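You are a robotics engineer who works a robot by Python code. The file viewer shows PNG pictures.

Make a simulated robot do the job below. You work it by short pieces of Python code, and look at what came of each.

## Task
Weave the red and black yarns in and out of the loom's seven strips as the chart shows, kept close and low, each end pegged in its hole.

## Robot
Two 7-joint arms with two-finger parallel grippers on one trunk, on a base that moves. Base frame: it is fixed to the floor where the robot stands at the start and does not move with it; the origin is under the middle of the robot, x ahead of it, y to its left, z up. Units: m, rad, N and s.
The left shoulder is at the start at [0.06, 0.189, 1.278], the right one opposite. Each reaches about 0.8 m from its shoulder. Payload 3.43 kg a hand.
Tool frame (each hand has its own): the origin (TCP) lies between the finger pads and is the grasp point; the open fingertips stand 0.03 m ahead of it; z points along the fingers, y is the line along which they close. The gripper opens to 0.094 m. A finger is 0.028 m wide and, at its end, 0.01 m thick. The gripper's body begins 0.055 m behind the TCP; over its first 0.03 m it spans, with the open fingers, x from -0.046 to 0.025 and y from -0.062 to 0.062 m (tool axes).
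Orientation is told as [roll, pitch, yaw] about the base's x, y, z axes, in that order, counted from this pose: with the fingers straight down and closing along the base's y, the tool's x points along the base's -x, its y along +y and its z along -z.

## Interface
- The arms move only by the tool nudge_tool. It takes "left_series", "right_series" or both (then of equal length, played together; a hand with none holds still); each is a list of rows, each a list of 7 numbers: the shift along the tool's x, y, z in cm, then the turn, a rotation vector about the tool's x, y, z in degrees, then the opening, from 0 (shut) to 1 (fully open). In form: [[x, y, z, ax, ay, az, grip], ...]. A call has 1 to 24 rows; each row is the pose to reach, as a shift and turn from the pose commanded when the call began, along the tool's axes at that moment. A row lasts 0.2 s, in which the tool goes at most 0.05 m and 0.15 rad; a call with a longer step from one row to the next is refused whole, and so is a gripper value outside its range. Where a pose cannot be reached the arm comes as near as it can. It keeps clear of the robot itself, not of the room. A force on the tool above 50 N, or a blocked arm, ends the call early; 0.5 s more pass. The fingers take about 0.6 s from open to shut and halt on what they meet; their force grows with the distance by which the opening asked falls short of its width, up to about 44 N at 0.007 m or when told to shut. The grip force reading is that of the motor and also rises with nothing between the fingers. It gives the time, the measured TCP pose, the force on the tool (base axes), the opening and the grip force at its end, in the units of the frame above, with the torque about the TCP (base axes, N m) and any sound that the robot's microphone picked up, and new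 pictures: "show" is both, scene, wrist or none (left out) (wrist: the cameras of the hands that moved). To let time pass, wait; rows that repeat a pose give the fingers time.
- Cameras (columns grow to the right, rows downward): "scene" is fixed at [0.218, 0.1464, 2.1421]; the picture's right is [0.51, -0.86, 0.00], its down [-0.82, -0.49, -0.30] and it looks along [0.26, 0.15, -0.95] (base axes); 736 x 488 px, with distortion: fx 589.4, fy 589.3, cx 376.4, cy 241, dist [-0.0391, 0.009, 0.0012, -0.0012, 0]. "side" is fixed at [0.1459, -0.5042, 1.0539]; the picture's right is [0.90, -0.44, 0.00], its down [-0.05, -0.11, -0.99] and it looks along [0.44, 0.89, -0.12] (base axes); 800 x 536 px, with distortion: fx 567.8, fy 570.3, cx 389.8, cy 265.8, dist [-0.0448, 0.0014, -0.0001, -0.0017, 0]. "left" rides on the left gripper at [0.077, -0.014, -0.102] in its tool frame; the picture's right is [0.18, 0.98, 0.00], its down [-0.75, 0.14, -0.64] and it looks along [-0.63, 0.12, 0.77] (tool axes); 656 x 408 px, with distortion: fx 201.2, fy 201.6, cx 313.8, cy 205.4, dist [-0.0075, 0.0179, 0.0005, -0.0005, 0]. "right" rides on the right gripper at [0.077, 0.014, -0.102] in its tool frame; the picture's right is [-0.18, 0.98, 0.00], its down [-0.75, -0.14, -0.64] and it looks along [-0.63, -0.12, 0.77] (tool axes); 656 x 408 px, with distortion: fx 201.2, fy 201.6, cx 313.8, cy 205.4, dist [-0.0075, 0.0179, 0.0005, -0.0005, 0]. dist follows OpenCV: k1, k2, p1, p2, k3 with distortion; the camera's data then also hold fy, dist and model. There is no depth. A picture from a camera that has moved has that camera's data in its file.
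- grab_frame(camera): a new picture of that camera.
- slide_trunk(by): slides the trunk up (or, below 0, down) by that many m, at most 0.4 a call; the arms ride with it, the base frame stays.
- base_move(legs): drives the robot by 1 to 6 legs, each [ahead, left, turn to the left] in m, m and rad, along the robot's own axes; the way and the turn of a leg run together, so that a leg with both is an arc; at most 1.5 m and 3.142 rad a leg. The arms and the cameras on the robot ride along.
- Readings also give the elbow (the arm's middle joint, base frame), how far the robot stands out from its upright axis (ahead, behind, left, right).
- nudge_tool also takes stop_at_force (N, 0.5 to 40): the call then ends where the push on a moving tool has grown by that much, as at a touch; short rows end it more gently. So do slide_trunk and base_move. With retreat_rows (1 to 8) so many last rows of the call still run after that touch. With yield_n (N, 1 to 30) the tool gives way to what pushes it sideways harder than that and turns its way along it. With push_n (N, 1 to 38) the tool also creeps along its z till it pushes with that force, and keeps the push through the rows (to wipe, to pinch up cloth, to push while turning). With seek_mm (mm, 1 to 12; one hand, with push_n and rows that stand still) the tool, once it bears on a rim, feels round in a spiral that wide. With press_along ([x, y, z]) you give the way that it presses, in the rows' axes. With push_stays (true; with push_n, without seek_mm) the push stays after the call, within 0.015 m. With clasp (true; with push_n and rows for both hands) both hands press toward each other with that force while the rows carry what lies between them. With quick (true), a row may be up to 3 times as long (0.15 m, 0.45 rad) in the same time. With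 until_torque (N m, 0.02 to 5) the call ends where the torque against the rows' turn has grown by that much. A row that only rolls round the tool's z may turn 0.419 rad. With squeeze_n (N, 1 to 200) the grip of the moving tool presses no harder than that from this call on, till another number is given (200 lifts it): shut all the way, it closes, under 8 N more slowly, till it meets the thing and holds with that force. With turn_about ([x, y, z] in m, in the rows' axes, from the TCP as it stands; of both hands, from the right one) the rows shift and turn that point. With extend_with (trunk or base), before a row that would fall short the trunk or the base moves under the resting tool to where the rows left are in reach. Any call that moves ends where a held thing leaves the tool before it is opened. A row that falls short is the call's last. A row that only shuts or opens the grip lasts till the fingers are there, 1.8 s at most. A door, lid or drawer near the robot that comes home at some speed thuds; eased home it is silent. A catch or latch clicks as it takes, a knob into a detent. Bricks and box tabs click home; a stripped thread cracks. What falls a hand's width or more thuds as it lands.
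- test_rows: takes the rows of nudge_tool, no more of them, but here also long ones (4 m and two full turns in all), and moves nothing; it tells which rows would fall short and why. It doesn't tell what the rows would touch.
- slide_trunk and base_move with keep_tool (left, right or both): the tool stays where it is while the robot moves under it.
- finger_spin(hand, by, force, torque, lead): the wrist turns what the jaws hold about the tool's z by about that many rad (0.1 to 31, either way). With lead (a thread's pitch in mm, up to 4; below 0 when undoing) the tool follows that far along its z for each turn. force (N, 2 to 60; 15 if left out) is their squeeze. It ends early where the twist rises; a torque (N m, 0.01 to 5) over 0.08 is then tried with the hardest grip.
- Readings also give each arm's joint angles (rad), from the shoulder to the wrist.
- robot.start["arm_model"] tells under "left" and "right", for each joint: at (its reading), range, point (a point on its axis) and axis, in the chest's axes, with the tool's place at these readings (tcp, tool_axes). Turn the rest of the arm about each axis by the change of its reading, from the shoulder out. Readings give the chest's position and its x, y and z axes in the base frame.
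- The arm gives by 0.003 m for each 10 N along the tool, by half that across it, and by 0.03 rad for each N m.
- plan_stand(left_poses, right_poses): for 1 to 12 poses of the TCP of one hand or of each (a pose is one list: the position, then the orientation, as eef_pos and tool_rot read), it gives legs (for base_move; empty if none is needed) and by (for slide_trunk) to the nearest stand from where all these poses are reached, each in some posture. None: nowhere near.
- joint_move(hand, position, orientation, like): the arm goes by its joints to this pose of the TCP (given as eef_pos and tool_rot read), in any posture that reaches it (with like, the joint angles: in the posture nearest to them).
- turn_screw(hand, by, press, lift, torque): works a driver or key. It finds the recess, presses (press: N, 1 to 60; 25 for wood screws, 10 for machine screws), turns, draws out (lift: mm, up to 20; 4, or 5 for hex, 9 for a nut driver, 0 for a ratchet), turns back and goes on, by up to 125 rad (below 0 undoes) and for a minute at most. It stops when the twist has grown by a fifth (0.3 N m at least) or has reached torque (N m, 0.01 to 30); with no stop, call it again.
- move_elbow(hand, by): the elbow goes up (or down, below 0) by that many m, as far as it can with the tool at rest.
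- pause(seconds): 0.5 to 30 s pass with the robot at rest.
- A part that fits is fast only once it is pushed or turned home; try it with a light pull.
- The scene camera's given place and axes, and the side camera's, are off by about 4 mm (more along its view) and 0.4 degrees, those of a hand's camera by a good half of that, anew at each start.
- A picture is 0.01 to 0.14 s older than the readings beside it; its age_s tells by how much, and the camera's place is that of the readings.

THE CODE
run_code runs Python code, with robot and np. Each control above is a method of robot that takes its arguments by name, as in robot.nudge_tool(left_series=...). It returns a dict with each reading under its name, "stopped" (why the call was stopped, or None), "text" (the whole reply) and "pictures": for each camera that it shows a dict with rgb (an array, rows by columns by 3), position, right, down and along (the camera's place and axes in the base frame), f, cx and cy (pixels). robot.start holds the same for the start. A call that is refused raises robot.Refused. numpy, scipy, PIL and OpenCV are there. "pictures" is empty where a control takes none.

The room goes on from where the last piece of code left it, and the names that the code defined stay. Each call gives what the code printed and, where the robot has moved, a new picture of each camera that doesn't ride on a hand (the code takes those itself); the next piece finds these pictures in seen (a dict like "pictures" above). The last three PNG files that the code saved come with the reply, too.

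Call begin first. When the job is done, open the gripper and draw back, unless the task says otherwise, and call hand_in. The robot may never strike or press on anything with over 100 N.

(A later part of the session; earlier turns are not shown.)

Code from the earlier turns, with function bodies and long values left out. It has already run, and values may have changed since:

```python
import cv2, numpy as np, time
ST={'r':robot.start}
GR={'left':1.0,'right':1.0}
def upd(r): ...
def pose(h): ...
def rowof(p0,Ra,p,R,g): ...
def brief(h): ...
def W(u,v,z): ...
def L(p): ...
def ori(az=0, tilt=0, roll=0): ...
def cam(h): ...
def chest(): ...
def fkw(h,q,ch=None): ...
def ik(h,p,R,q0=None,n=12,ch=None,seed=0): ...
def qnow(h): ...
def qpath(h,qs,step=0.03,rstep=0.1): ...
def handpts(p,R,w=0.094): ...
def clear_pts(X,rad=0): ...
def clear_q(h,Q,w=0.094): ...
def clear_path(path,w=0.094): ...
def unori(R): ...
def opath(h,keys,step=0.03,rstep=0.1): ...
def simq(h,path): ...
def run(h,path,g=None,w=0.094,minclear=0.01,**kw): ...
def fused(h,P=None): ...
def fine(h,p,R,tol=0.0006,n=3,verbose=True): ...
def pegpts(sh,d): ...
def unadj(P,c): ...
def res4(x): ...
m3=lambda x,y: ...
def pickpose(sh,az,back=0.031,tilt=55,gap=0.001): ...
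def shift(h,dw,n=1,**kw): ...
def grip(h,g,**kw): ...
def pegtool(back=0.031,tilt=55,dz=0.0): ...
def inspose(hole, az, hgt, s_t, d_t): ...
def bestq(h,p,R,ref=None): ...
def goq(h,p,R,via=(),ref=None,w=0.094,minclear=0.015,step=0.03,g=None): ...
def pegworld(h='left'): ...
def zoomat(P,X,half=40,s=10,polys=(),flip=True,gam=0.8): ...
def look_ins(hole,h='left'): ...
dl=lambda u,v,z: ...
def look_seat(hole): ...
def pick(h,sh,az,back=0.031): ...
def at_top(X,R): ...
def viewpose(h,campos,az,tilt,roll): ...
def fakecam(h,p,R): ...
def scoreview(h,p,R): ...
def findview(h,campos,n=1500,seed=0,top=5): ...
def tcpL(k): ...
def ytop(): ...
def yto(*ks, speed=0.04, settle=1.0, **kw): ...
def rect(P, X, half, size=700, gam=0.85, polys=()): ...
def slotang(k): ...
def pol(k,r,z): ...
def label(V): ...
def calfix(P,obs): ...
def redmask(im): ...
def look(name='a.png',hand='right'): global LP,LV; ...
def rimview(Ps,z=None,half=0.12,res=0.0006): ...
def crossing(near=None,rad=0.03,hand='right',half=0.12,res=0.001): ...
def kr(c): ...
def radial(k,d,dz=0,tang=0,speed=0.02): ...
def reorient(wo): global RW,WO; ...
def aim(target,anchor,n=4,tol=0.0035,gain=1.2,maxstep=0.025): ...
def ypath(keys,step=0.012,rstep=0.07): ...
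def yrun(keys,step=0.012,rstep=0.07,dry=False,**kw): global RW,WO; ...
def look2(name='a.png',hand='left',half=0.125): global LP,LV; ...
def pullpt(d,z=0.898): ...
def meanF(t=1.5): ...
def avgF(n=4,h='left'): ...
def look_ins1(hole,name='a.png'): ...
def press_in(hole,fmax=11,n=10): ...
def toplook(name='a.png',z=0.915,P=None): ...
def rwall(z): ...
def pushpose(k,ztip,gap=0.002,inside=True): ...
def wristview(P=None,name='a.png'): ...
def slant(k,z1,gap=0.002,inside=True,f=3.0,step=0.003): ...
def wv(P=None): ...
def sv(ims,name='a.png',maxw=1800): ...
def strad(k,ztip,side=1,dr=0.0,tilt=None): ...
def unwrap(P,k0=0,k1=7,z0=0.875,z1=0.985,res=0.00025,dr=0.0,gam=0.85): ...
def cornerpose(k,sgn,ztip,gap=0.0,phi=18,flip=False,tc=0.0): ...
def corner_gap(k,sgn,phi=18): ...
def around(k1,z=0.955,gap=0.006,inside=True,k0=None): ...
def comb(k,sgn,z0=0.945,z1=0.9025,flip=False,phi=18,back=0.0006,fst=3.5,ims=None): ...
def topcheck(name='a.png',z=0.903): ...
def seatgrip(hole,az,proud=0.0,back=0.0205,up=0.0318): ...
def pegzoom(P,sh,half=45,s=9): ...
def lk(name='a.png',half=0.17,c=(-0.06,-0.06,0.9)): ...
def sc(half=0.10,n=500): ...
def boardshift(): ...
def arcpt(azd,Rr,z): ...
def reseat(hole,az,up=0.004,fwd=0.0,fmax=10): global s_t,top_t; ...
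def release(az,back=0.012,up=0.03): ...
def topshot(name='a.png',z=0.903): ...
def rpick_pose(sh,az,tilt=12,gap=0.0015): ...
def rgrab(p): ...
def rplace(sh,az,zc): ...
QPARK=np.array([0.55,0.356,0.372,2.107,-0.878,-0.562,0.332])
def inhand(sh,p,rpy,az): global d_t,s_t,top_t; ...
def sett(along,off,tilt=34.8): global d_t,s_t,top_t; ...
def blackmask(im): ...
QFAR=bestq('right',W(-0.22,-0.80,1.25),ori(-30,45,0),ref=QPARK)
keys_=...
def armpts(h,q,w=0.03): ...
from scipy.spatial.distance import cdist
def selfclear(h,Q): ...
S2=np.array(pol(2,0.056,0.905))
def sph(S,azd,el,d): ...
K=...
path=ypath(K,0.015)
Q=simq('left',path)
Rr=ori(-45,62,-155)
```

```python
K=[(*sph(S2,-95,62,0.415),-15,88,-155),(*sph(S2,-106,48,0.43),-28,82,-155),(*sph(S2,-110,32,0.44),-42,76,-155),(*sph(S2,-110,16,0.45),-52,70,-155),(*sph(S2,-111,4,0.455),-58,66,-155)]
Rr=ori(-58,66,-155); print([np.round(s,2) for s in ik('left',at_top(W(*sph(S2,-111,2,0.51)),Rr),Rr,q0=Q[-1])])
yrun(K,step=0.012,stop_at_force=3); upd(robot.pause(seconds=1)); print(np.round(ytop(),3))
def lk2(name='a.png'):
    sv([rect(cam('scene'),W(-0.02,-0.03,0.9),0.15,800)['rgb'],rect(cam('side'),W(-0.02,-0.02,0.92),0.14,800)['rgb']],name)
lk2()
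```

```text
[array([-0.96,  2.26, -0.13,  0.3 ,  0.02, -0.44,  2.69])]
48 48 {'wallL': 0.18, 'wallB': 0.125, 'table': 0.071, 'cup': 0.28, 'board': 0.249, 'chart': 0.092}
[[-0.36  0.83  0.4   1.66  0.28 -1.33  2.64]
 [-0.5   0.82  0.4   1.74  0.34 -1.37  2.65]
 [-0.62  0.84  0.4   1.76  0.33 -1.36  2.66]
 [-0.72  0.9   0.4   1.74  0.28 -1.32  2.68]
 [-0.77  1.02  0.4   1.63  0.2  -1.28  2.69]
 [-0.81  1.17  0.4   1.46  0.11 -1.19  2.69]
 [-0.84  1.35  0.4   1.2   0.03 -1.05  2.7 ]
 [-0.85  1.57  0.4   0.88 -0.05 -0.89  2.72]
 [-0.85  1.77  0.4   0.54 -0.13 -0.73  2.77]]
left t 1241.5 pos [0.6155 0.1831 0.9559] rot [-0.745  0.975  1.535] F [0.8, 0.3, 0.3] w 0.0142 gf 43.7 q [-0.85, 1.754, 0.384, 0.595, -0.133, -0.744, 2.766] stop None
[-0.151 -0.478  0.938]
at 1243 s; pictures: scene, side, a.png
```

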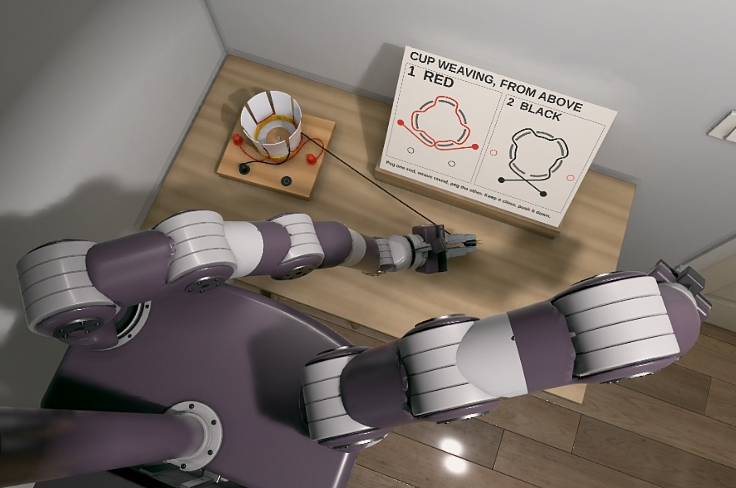

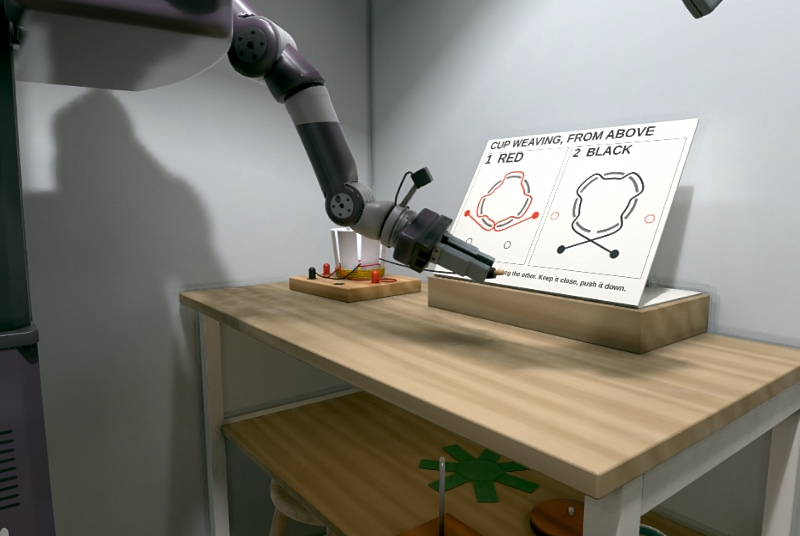

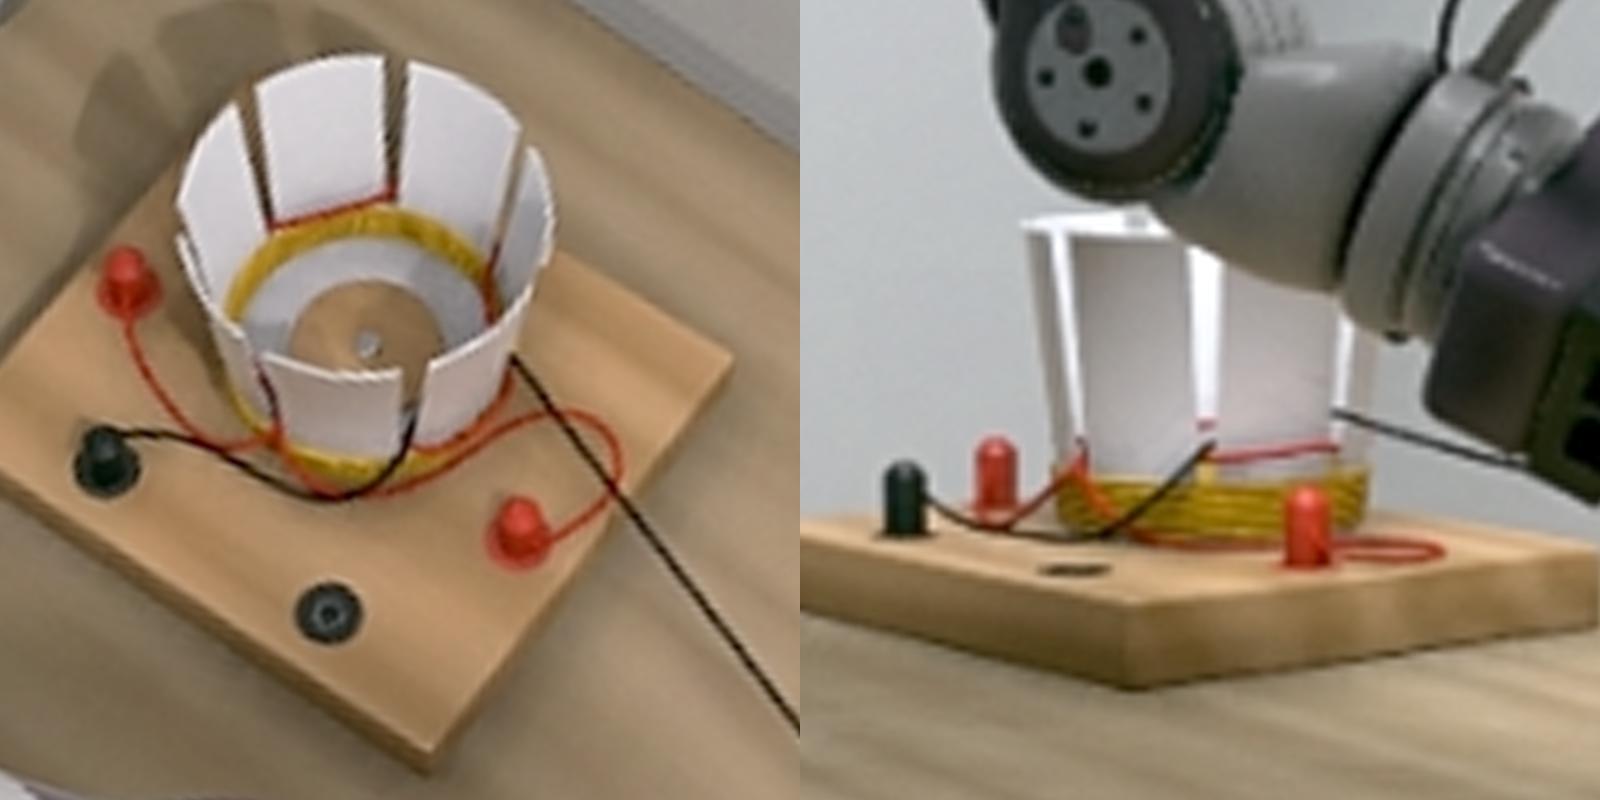

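```python
upd(robot.slide_trunk(by=-0.045)); print(np.round(ytop(),3),chest()[0])
dirp=dl(np.cos(np.radians(-111)),np.sin(np.radians(-111)),0); F0=avgF(3); shots=[]
def sc2(): return np.vstack([rect(cam('scene'),W(-0.03,0,0.9),0.11,450)['rgb'],rect(cam('side'),W(-0.02,0,0.91),0.11,450)['rgb'][120:330]])
for i in range(8):
    r=shift('left',dirp*0.007,n=7,stop_at_force=2.5); F=avgF(2)-F0; T=-F@dirp; print(i,np.round(ytop(),3),np.round(F,1),'T',round(T,1),bool(r['stopped']))
    shots.append(sc2())
    if T>1.8: break
sv(shots[-4:])
```

```text
[-0.151 -0.475  0.931] [0.1339 0.3693 1.4131]
0 [-0.151 -0.48   0.934] [0.2 0.5 0.5] T 0.6 False
1 [-0.153 -0.483  0.935] [ 0.4 -0.7 -0.7] T -0.7 False
2 [-0.153 -0.483  0.935] [ 0.4  0.1 -0. ] T 0.2 False
3 [-0.153 -0.483  0.935] [-0.3 -0.5  0.2] T -0.5 False
4 [-0.153 -0.483  0.935] [-0.  -0.8 -0.4] T -0.8 False
5 [-0.153 -0.483  0.935] [-0.  -0.3 -0.9] T -0.3 False
6 [-0.153 -0.483  0.935] [ 0.9 -0.2  0.1] T -0.1 False
7 [-0.153 -0.483  0.935] [-0.1  0.1  0.1] T 0.1 False
at 1262 s; pictures: scene, side, a.png
```

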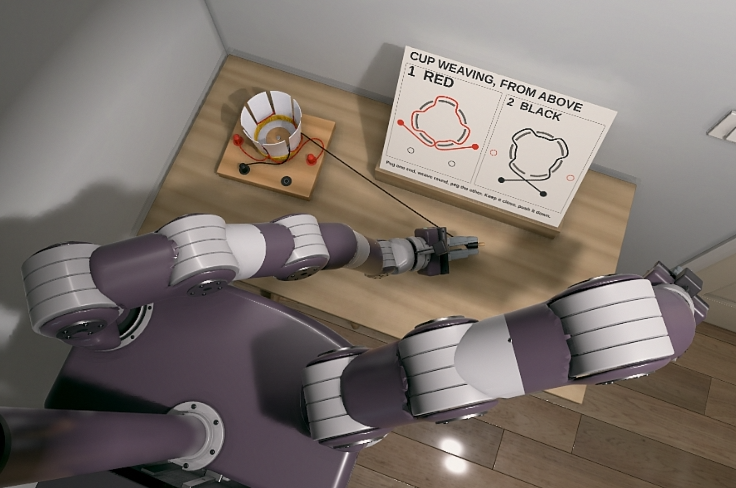

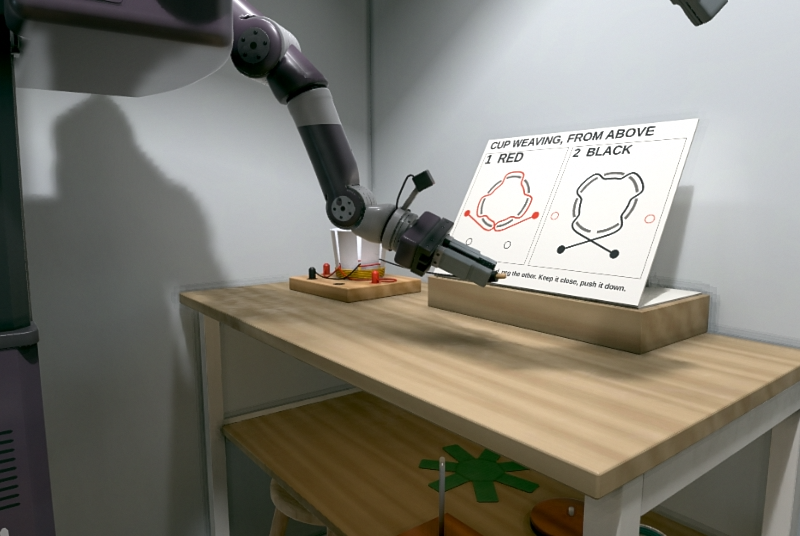

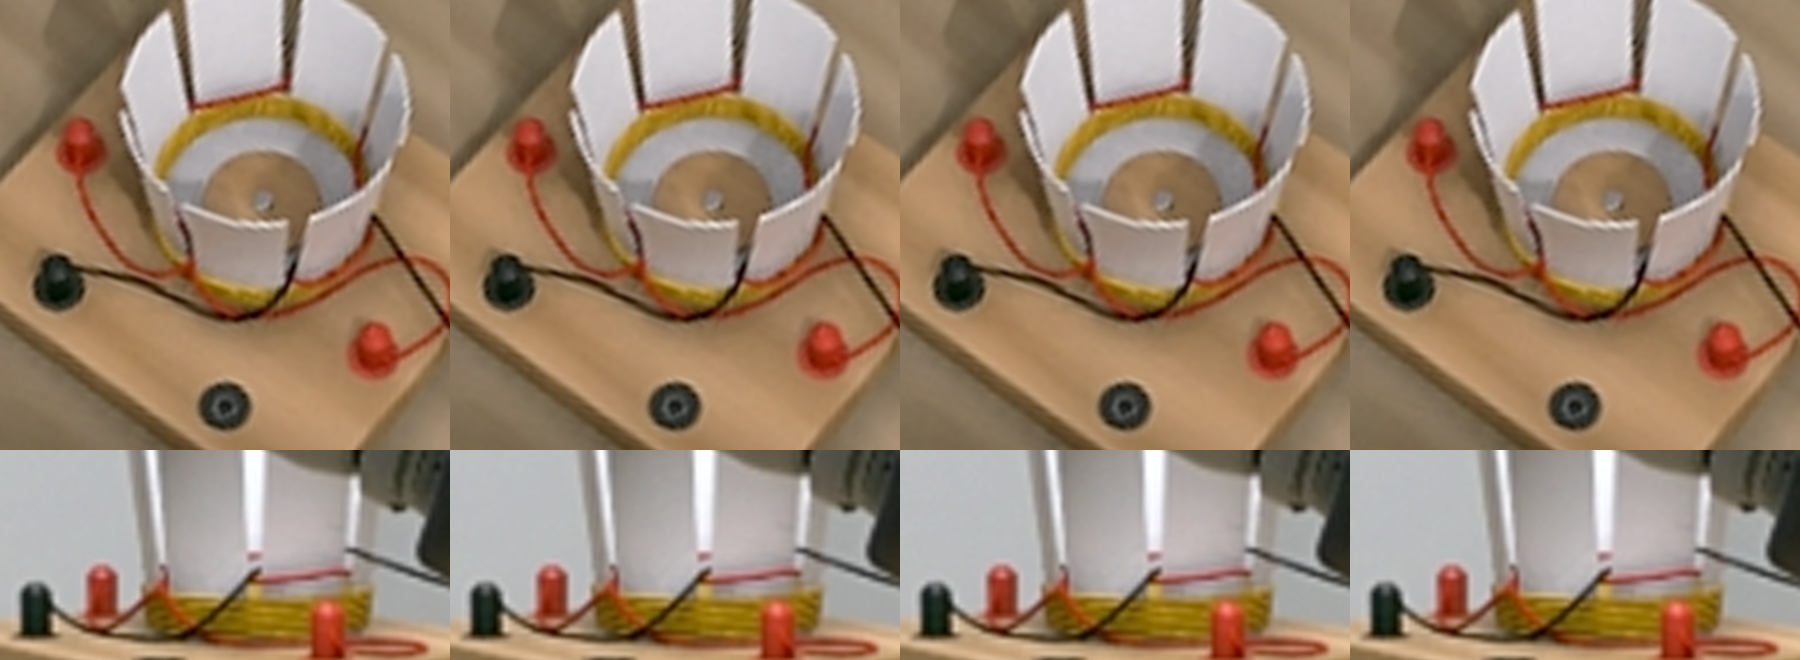

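```python
print(ST['r']['text'][:1500]); brief('left')
p,R=pose('left')
def tst(h,p1,R1):
    p0,Ra=pose(h); return robot.test_rows(**{h+'_series':[rowof(p0,Ra,p1,R1,GR[h])]})['text'][:500]
print(tst('left',p+dirp*0.04,R)); print(tst('left',p+[0,0,-0.04],R)); print(tst('left',p+dirp*0.04+[0,0,-0.04],ori(-35,62,-155)))
```

```text
time: 1262.2
left_eef_pos: [0.6148, 0.178, 0.9525]
left_tool_rot: [-0.748, 0.973, 1.533]
left_force: [0.5, 0.1, 0.2]
left_mean force: [-0.16, 0.42, -0.26]
left_ft_torque: [0.0, -0.01, -0.03]
left_grip_width: 0.0142
left_gripper_force: 44.1
left_joint angles: [-0.864, 1.751, 0.325, 0.675, -0.112, -0.759, 2.756]
left_elbow: [0.3744, 0.3929, 1.2752]
right_eef_pos: [0.6391, -0.144, 1.2432]
right_tool_rot: [-0.003, -0.788, -0.275]
right_force: [0.5, 0.6, -0.2]
right_mean force: [-0.2, -0.36, -0.15]
right_ft_torque: [-0.02, 0.02, 0.0]
right_grip_width: 0.0005
right_gripper_force: 0.0
right_joint angles: [1.019, 0.764, 0.024, 1.869, -1.065, -0.442, 0.604]
right_elbow: [0.3896, 0.0135, 1.614]
trunk travel left (down, up): [-0.986, 0.004]
robot x, y, heading: [0.1303, 0.3718, 0.18]
stands out: [0.471, 0.264, 0.278, 0.634]
chest position: [0.1347, 0.3694, 1.4104]
chest axes: [[0.9833, 0.1821, -0.0013], [-0.1821, 0.9833, 0.0023], [0.0017, -0.0021, 1.0]]
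stops so far: 1
left t 1262.2 pos [0.6148 0.178  0.9525] rot [-0.748  0.973  1.533] F [0.5, 0.1, 0.2] w 0.0142 gf 44.1 q [-0.864, 1.751, 0.325, 0.675, -0.112, -0.759, 2.756] stop None
left hand would fall short: row 1 (row 1: the arm would meet the robot's body; short by 0.04 m and 0.0 rad; the last pose is in reach with the trunk moved by -0.05 m; with extend_with the robot looks for a place from which the rows are in reach)
left hand would fall short: row 1 (row 1: the arm would meet the robot's body; short by 0.039 m and 0.0 rad; the last pose is in reach with the trunk moved by -0.1 m; with extend_with the robot looks for a place from which the rows are in reach)
left hand would fall short: row 1 (row 1: the arm would meet the robot's body; short by 0.056 m and 0.419 rad; the last pose is in reach with the trunk moved by -0.15 m; with extend_with the robot looks for a place from which the rows are in reach)
at 1262 s; pictures: scene, side
```

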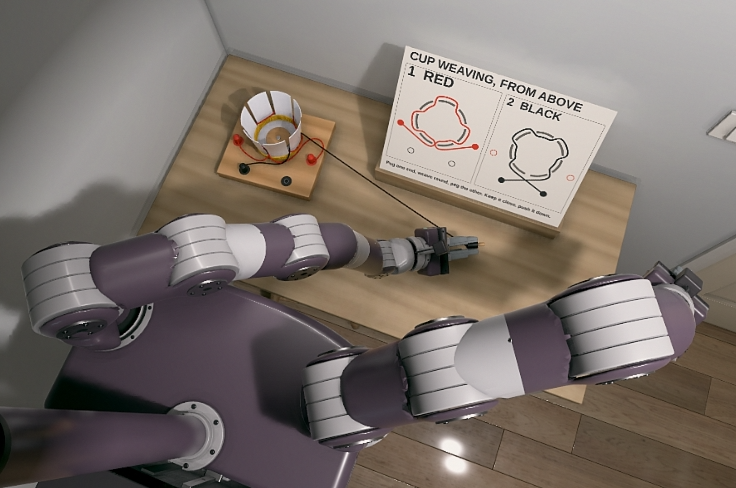

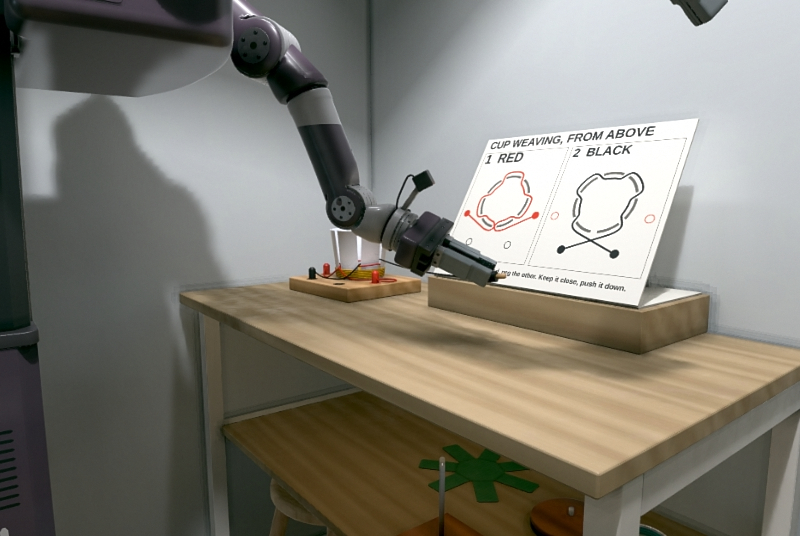

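```python
r=shift('left',-dirp*0.01+[0,0,0.05],n=6); print(np.round(ytop(),3),r['stopped'])
r=upd(robot.slide_trunk(by=-0.06)); print(r['text'][:300]); print(r['stopped'],np.round(ytop(),3),chest()[0],r['trunk travel left (down, up)'],r.get('stops so far'))
```

```text
[-0.149 -0.472  0.984] None
time: 1265.1
left_eef_pos: [0.6165, 0.1893, 0.9426]
left_tool_rot: [-0.748, 0.973, 1.535]
left_force: [-0.3, 0.4, -0.6]
left_ft_torque: [0.02, -0.01, 0.01]
left_grip_width: 0.0142
left_gripper_force: 43.9
left_joint angles: [-0.84, 1.506, 0.417, 0.927, -0.131, -0.857, 2.751]
left_elbow: [0.3924, 0.3
None [-0.149 -0.472  0.925] [0.1345 0.3696 1.3539] [-0.926, 0.064] 1
at 1265 s; pictures: scene, side
```

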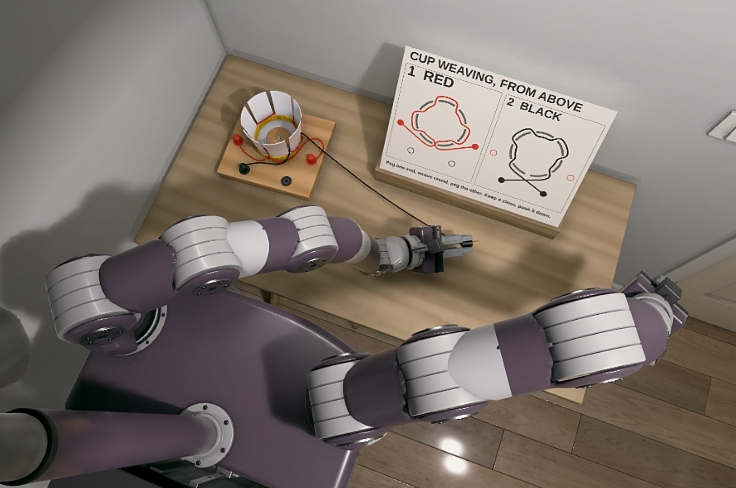

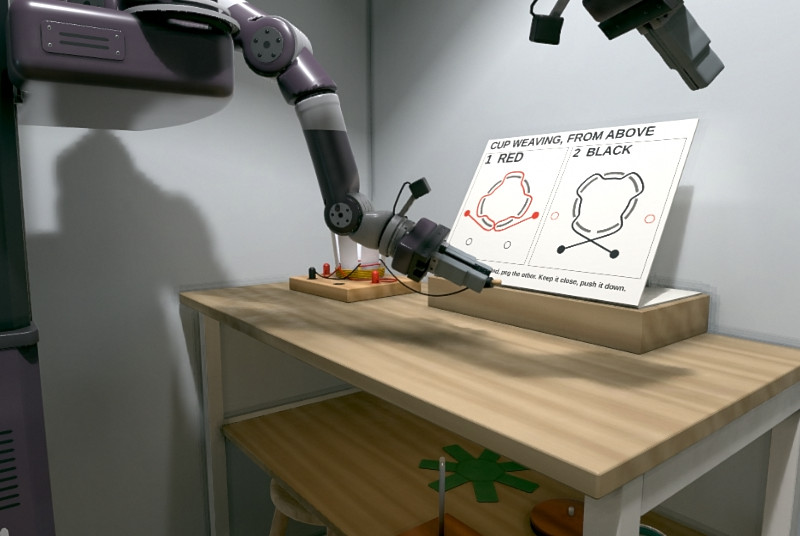

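```python
shift('left',[0,0,0.025],n=4); r=upd(robot.slide_trunk(by=-0.052)); print(r['stopped'],np.round(ytop(),3),r.get('stops so far'),clear_q('left',[qnow('left')],0.015),clear_q('right',[qnow('right')],0.015))
p,R=pose('left'); print(tst('left',p+dirp*0.06,R))
F0=avgF(3); shots=[]
for i in range(9):
    r=shift('left',dirp*0.007,n=7,stop_at_force=2.5); F=avgF(2)-F0; T=-F@dirp; print(i,np.round(ytop(),3),np.round(F,1),'T',round(T,1),bool(r['stopped']))
    shots.append(sc2())
    if T>1.8: break
sv(shots[-4:])
```

```text
None [-0.149 -0.471  0.897] 1 {'wallL': 0.181, 'wallB': 0.299, 'table': 0.032, 'cup': 0.293, 'board': 0.226, 'chart': 0.077} {'wallL': 0.558, 'wallB': 0.335, 'table': 0.258, 'cup': 0.597, 'board': 0.58, 'chart': 0.213}
every row is in reach
0 [-0.153 -0.479  0.898] [ 0.7 -0.9  1.2] T -0.8 False
1 [-0.154 -0.484  0.897] [ 0.4 -0.5  0.3] T -0.4 False
2 [-0.158 -0.491  0.897] [ 0.2 -0.8  0.7] T -0.8 False
3 [-0.16  -0.497  0.897] [ 0.  -0.7  0.4] T -0.7 False
4 [-0.161 -0.503  0.896] [0.8 0.  0.4] T 0.1 False
5 [-0.165 -0.51   0.896] [ 0.3 -0.7 -0.1] T -0.6 False
6 [-0.168 -0.518  0.898] [0.1 2.4 0.8] T 2.4 False
at 1289 s; pictures: scene, side, a.png
```

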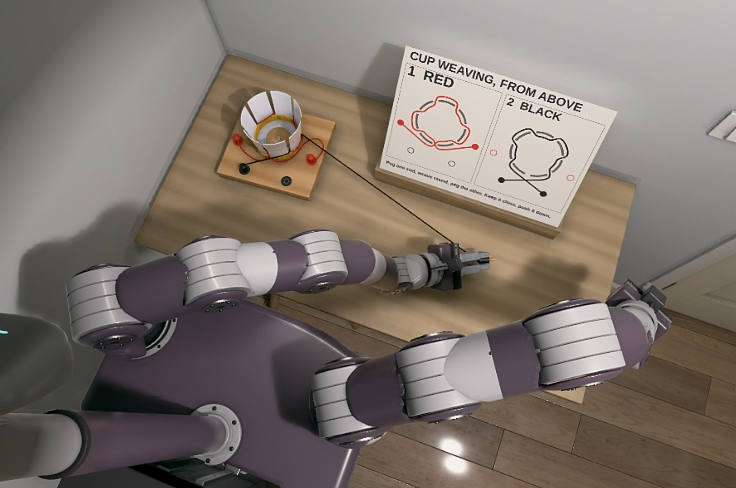

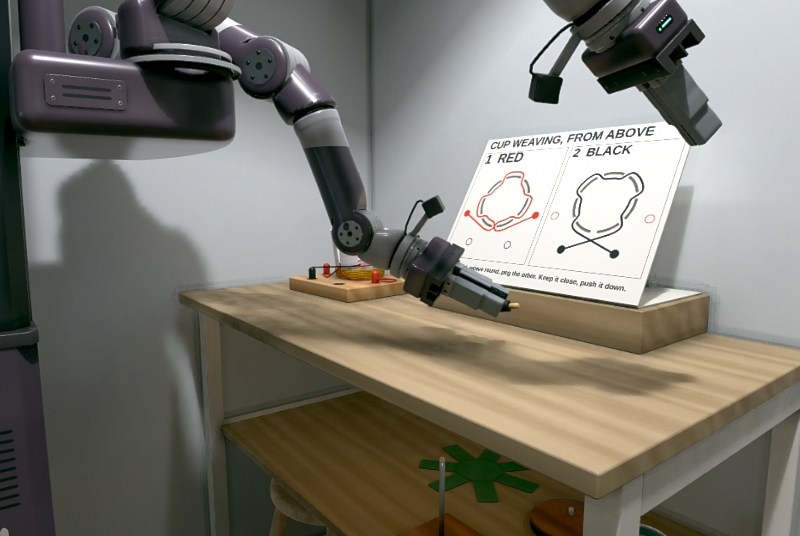

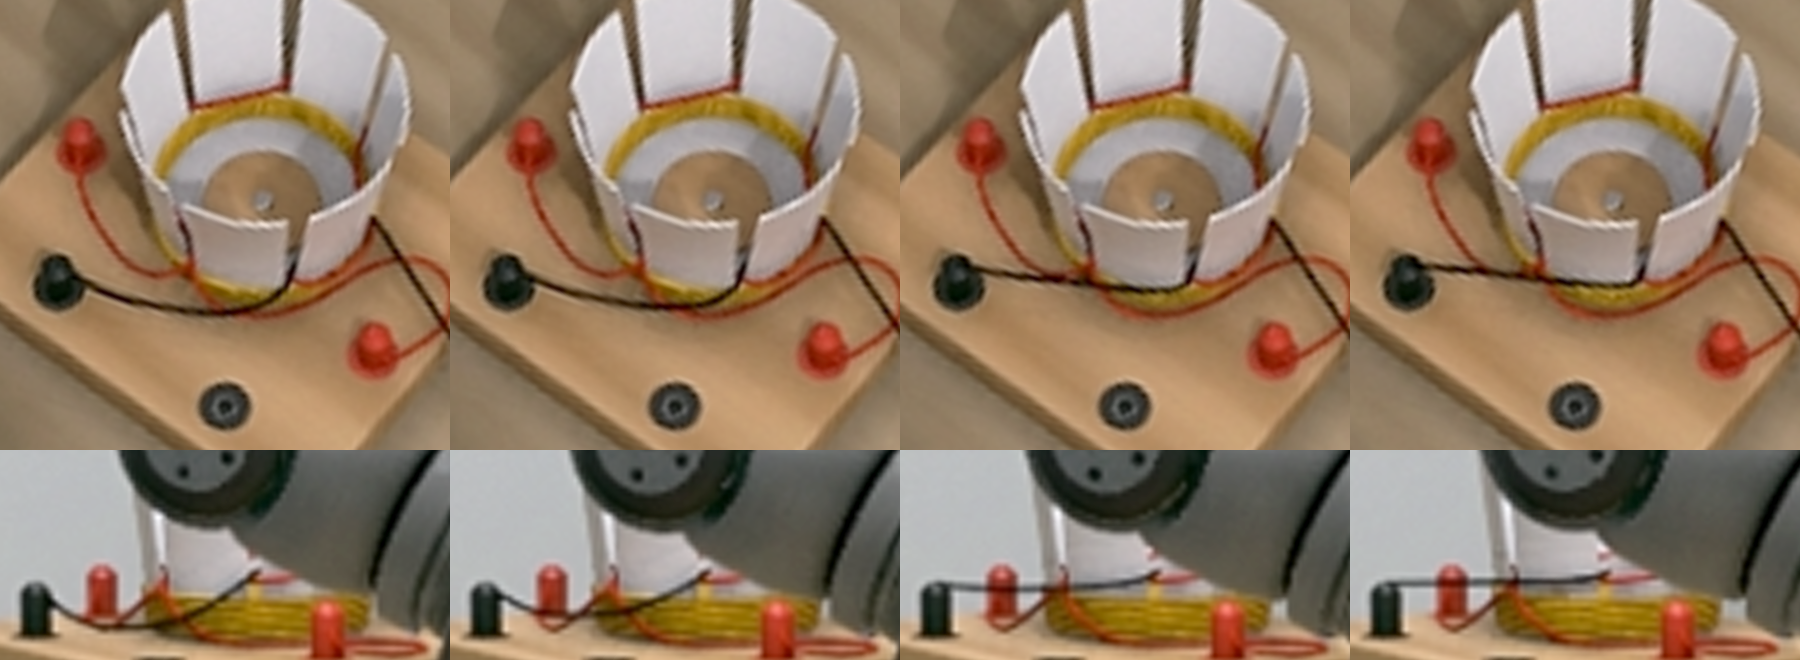

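```python
shift('left',-dirp*0.03,n=8)
r=upd(robot.slide_trunk(by=0.105)); print(r['stopped'],np.round(ytop(),3),r.get('stops so far'))
K=[(*sph(S2,-110,30,0.46),-43,76,-155),(*sph(S2,-106,47,0.44),-28,82,-155),(*sph(S2,-92,62,0.42),-15,88,-155),(0.07,-0.16,1.305,-8,90,-155)]
yrun(K,step=0.012,stop_at_force=3); upd(robot.pause(seconds=1)); print(np.round(ytop(),3)); lk2()
```

```text
None [-0.156 -0.49   1.001] 1
45 45 {'wallL': 0.182, 'wallB': 0.108, 'table': 0.145, 'cup': 0.297, 'board': 0.303, 'chart': 0.131}
[[-0.87  1.41  0.4   1.05 -0.06 -0.89  2.73]
 [-0.86  1.22  0.4   1.33  0.06 -1.06  2.7 ]
 [-0.85  1.06  0.4   1.53  0.18 -1.18  2.68]
 [-0.79  0.94  0.4   1.67  0.26 -1.25  2.67]
 [-0.72  0.83  0.4   1.76  0.33 -1.29  2.66]
 [-0.61  0.79  0.4   1.76  0.34 -1.31  2.64]
 [-0.49  0.75  0.4   1.73  0.33 -1.3   2.63]
 [-0.35  0.73  0.4   1.68  0.27 -1.25  2.62]
 [-0.31  0.73  0.4   1.66  0.25 -1.23  2.62]]
left t 1315.2 pos [0.7475 0.5391 1.3179] rot [-1.558  1.133  1.696] F [-1.2, -0.4, 0.4] w 0.0142 gf 44.4 q [-0.314, 0.606, 0.63, 1.511, 0.264, -1.185, 2.606] stop None
[ 0.07  -0.158  1.305]
at 1317 s; pictures: scene, side, a.png
```

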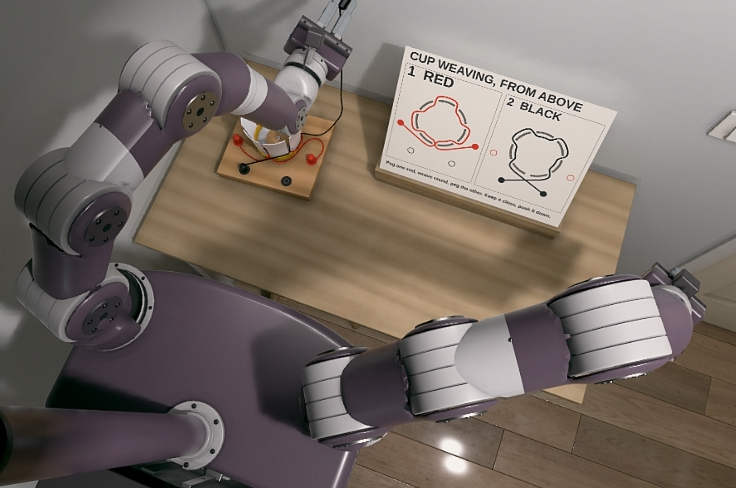

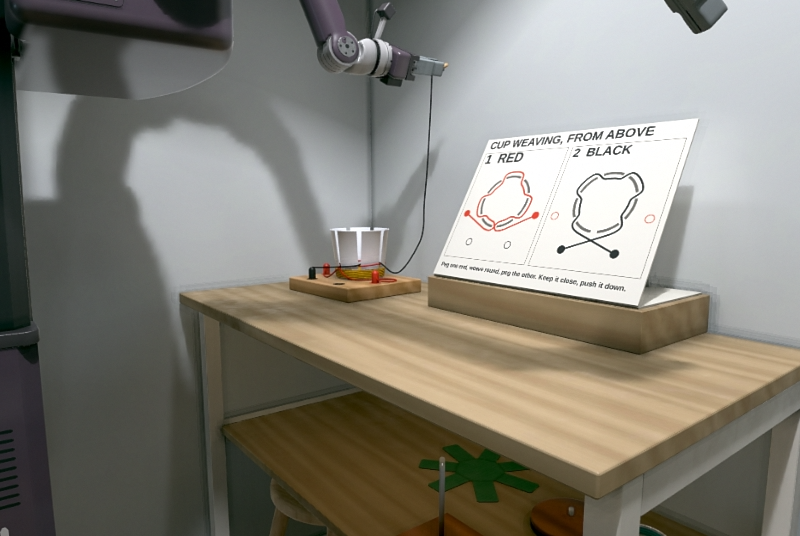

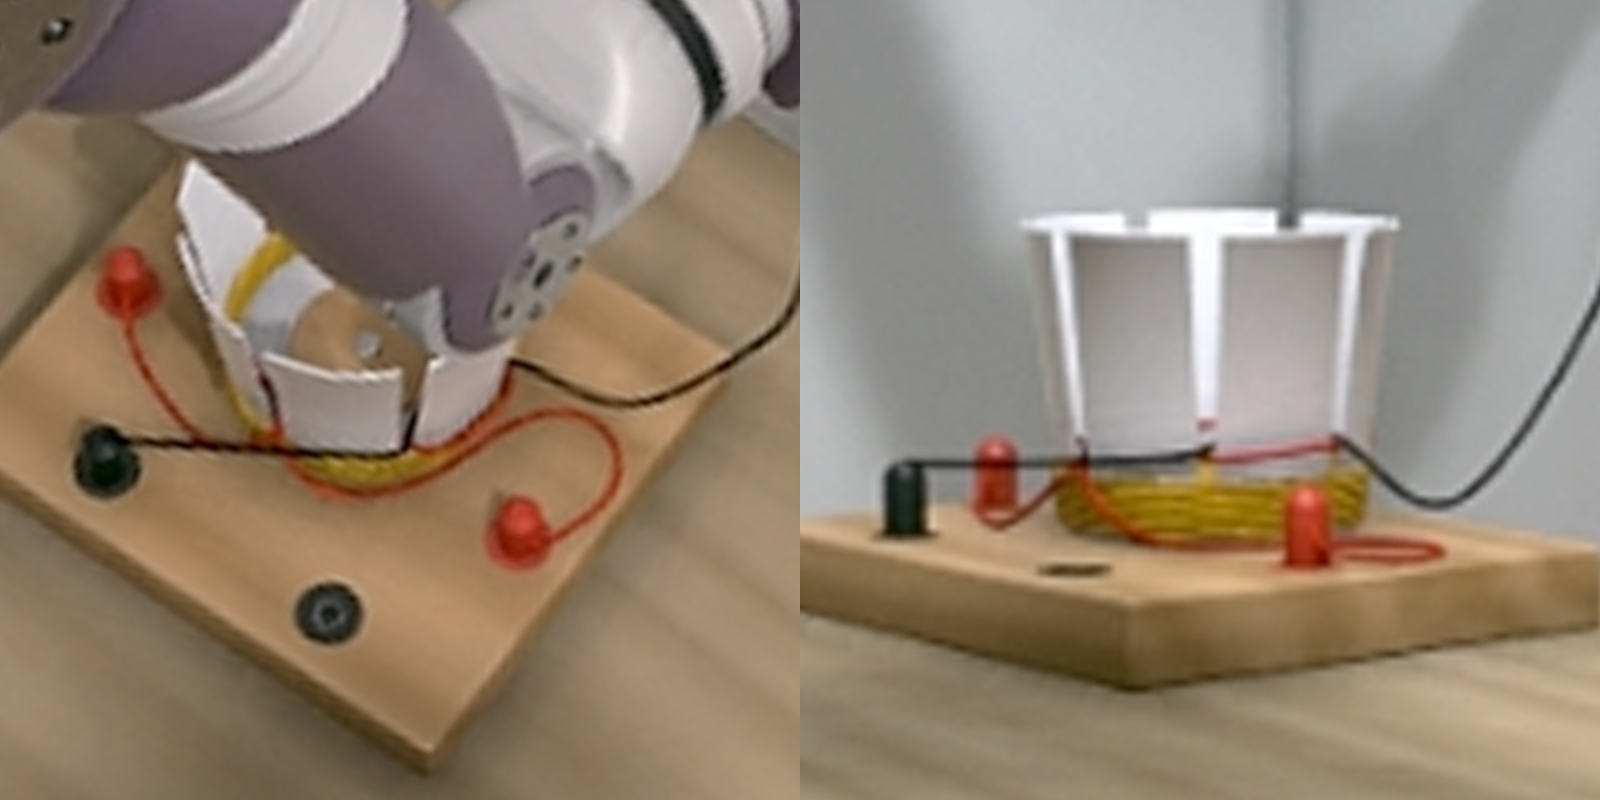

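```python
yto((0.11,-0.10,1.32),(0.12,-0.04,1.34),speed=0.04,settle=0.5,stop_at_force=2.5)
keys_=[(-0.16,-0.52,1.25,15,48,-35),(-0.16,-0.38,1.17,55,58,-110),(-0.15,-0.26,1.08,80,66,-160),(-0.119,-0.166,1.035,88,70,-174)]
path=opath('right',keys_); Q=simq('right',path); print(len(path),len(Q),clear_q('right',Q,0.01),selfclear('right',Q))
run('right',path,w=0.01); upd(robot.pause(seconds=1)); look()
```

```text
top [ 0.12  -0.041  1.341] F [0.6, 0.0, -0.1] q [-0.    0.58  0.57  1.47 -0.08 -1.05  2.74]
49 49 {'wallL': 0.369, 'wallB': 0.241, 'table': 0.161, 'cup': 0.119, 'board': 0.145, 'chart': 0.081} 0.205
rim crossing? u,v 0.085 -0.06 r 0.104 k 2.81 score 0.179
at 1336 s; pictures: scene, side, a.png
```

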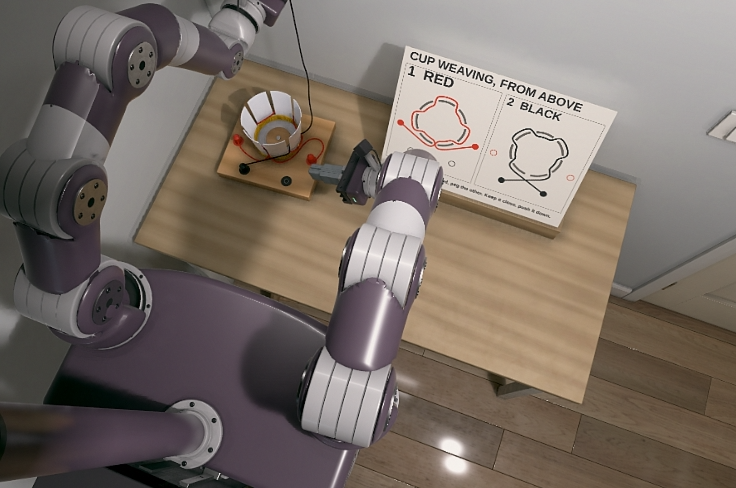

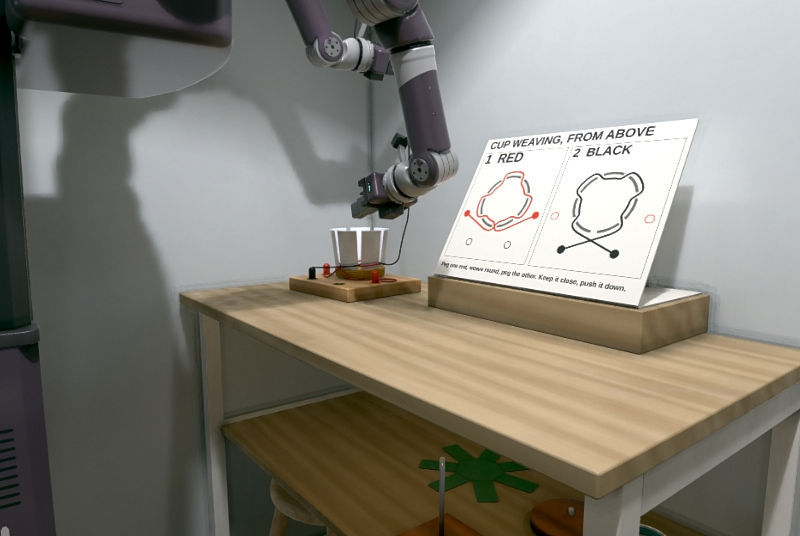

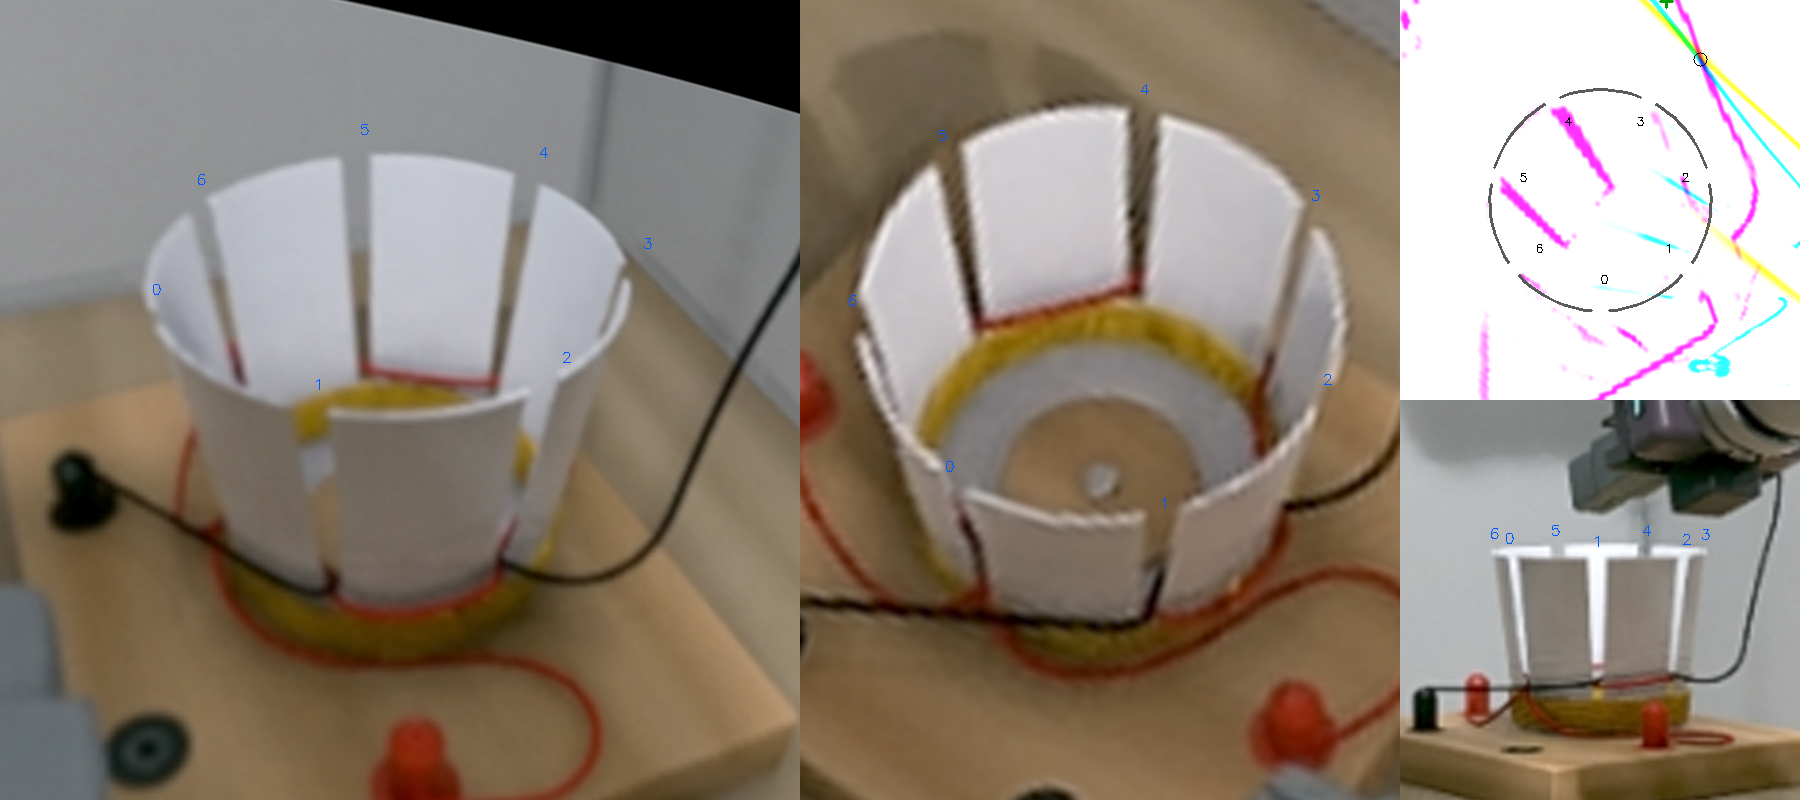

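```python
c=aim(pol(3,0.075,0),pol(2,0.056,0),n=5); look()
```

```text
cross [ 0.086 -0.06 ] (2.82, 0.105) score 0.078 err [-0.018  0.027]
top [ 0.102 -0.016  1.35 ] F [-0.4, 0.5, -0.8] q [ 0.05  0.52  0.58  1.56 -0.14 -1.1   2.77]
  cross [ 0.07  -0.049] (2.82, 0.085) score 0.0925 err [-0.002  0.016]
top [0.099 0.003 1.349] F [0.1, -0.3, -0.9] q [ 0.1   0.52  0.59  1.57 -0.2  -1.12  2.8 ]
  cross [ 0.068 -0.038] (2.93, 0.078) score 0.1501 err [-0.     0.005]
top [0.1   0.01  1.346] F [0.4, -0.8, -0.7] q [ 0.13  0.52  0.59  1.57 -0.23 -1.12  2.8 ]
  cross [ 0.068 -0.034] (2.98, 0.076) score 0.1726 err [-0.     0.001]
rim crossing? u,v 0.069 -0.033 r 0.076 k 3.0 score 0.132
at 1345 s; pictures: scene, side, a.png
```

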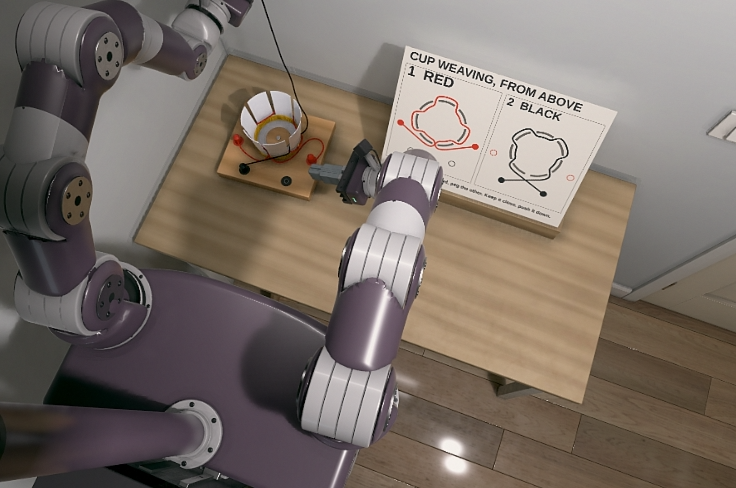

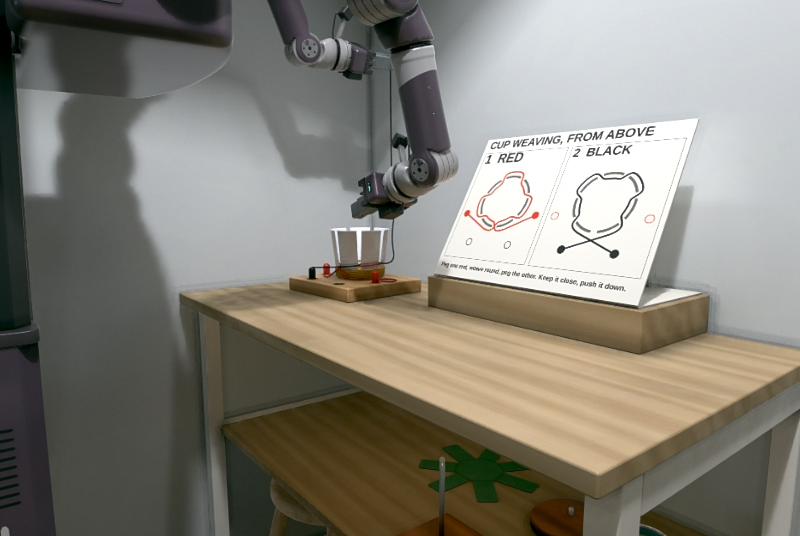

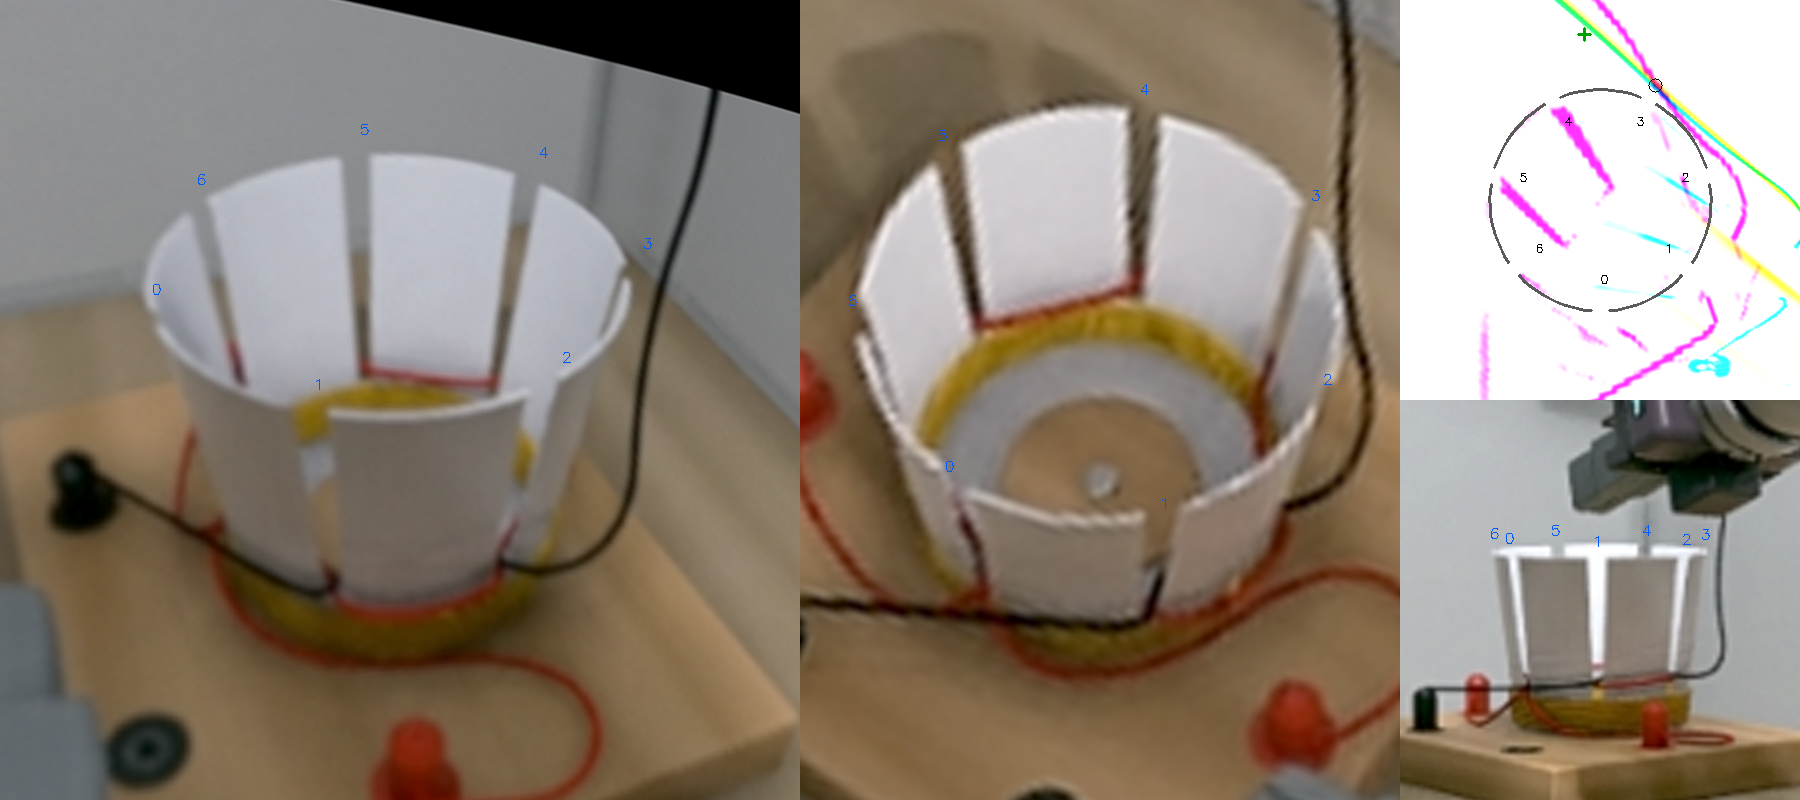

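```python
radial(3,-0.035); look('b.png')
radial(3,-0.04); look()
```

```text
top [0.067 0.027 1.348] F [-0.9, -0.1, -0.4] q [ 0.17  0.44  0.64  1.67 -0.26 -1.2   2.81]
rim crossing? u,v 0.053 -0.032 r 0.062 k 2.9 score 0.173
top [0.032 0.043 1.349] F [0.3, -0.4, -0.1] q [ 0.23  0.35  0.69  1.79 -0.32 -1.27  2.8 ]
rim crossing? u,v 0.047 -0.034 r 0.058 k 2.8 score 0.179
at 1353 s; pictures: scene, side, b.png, a.png
```

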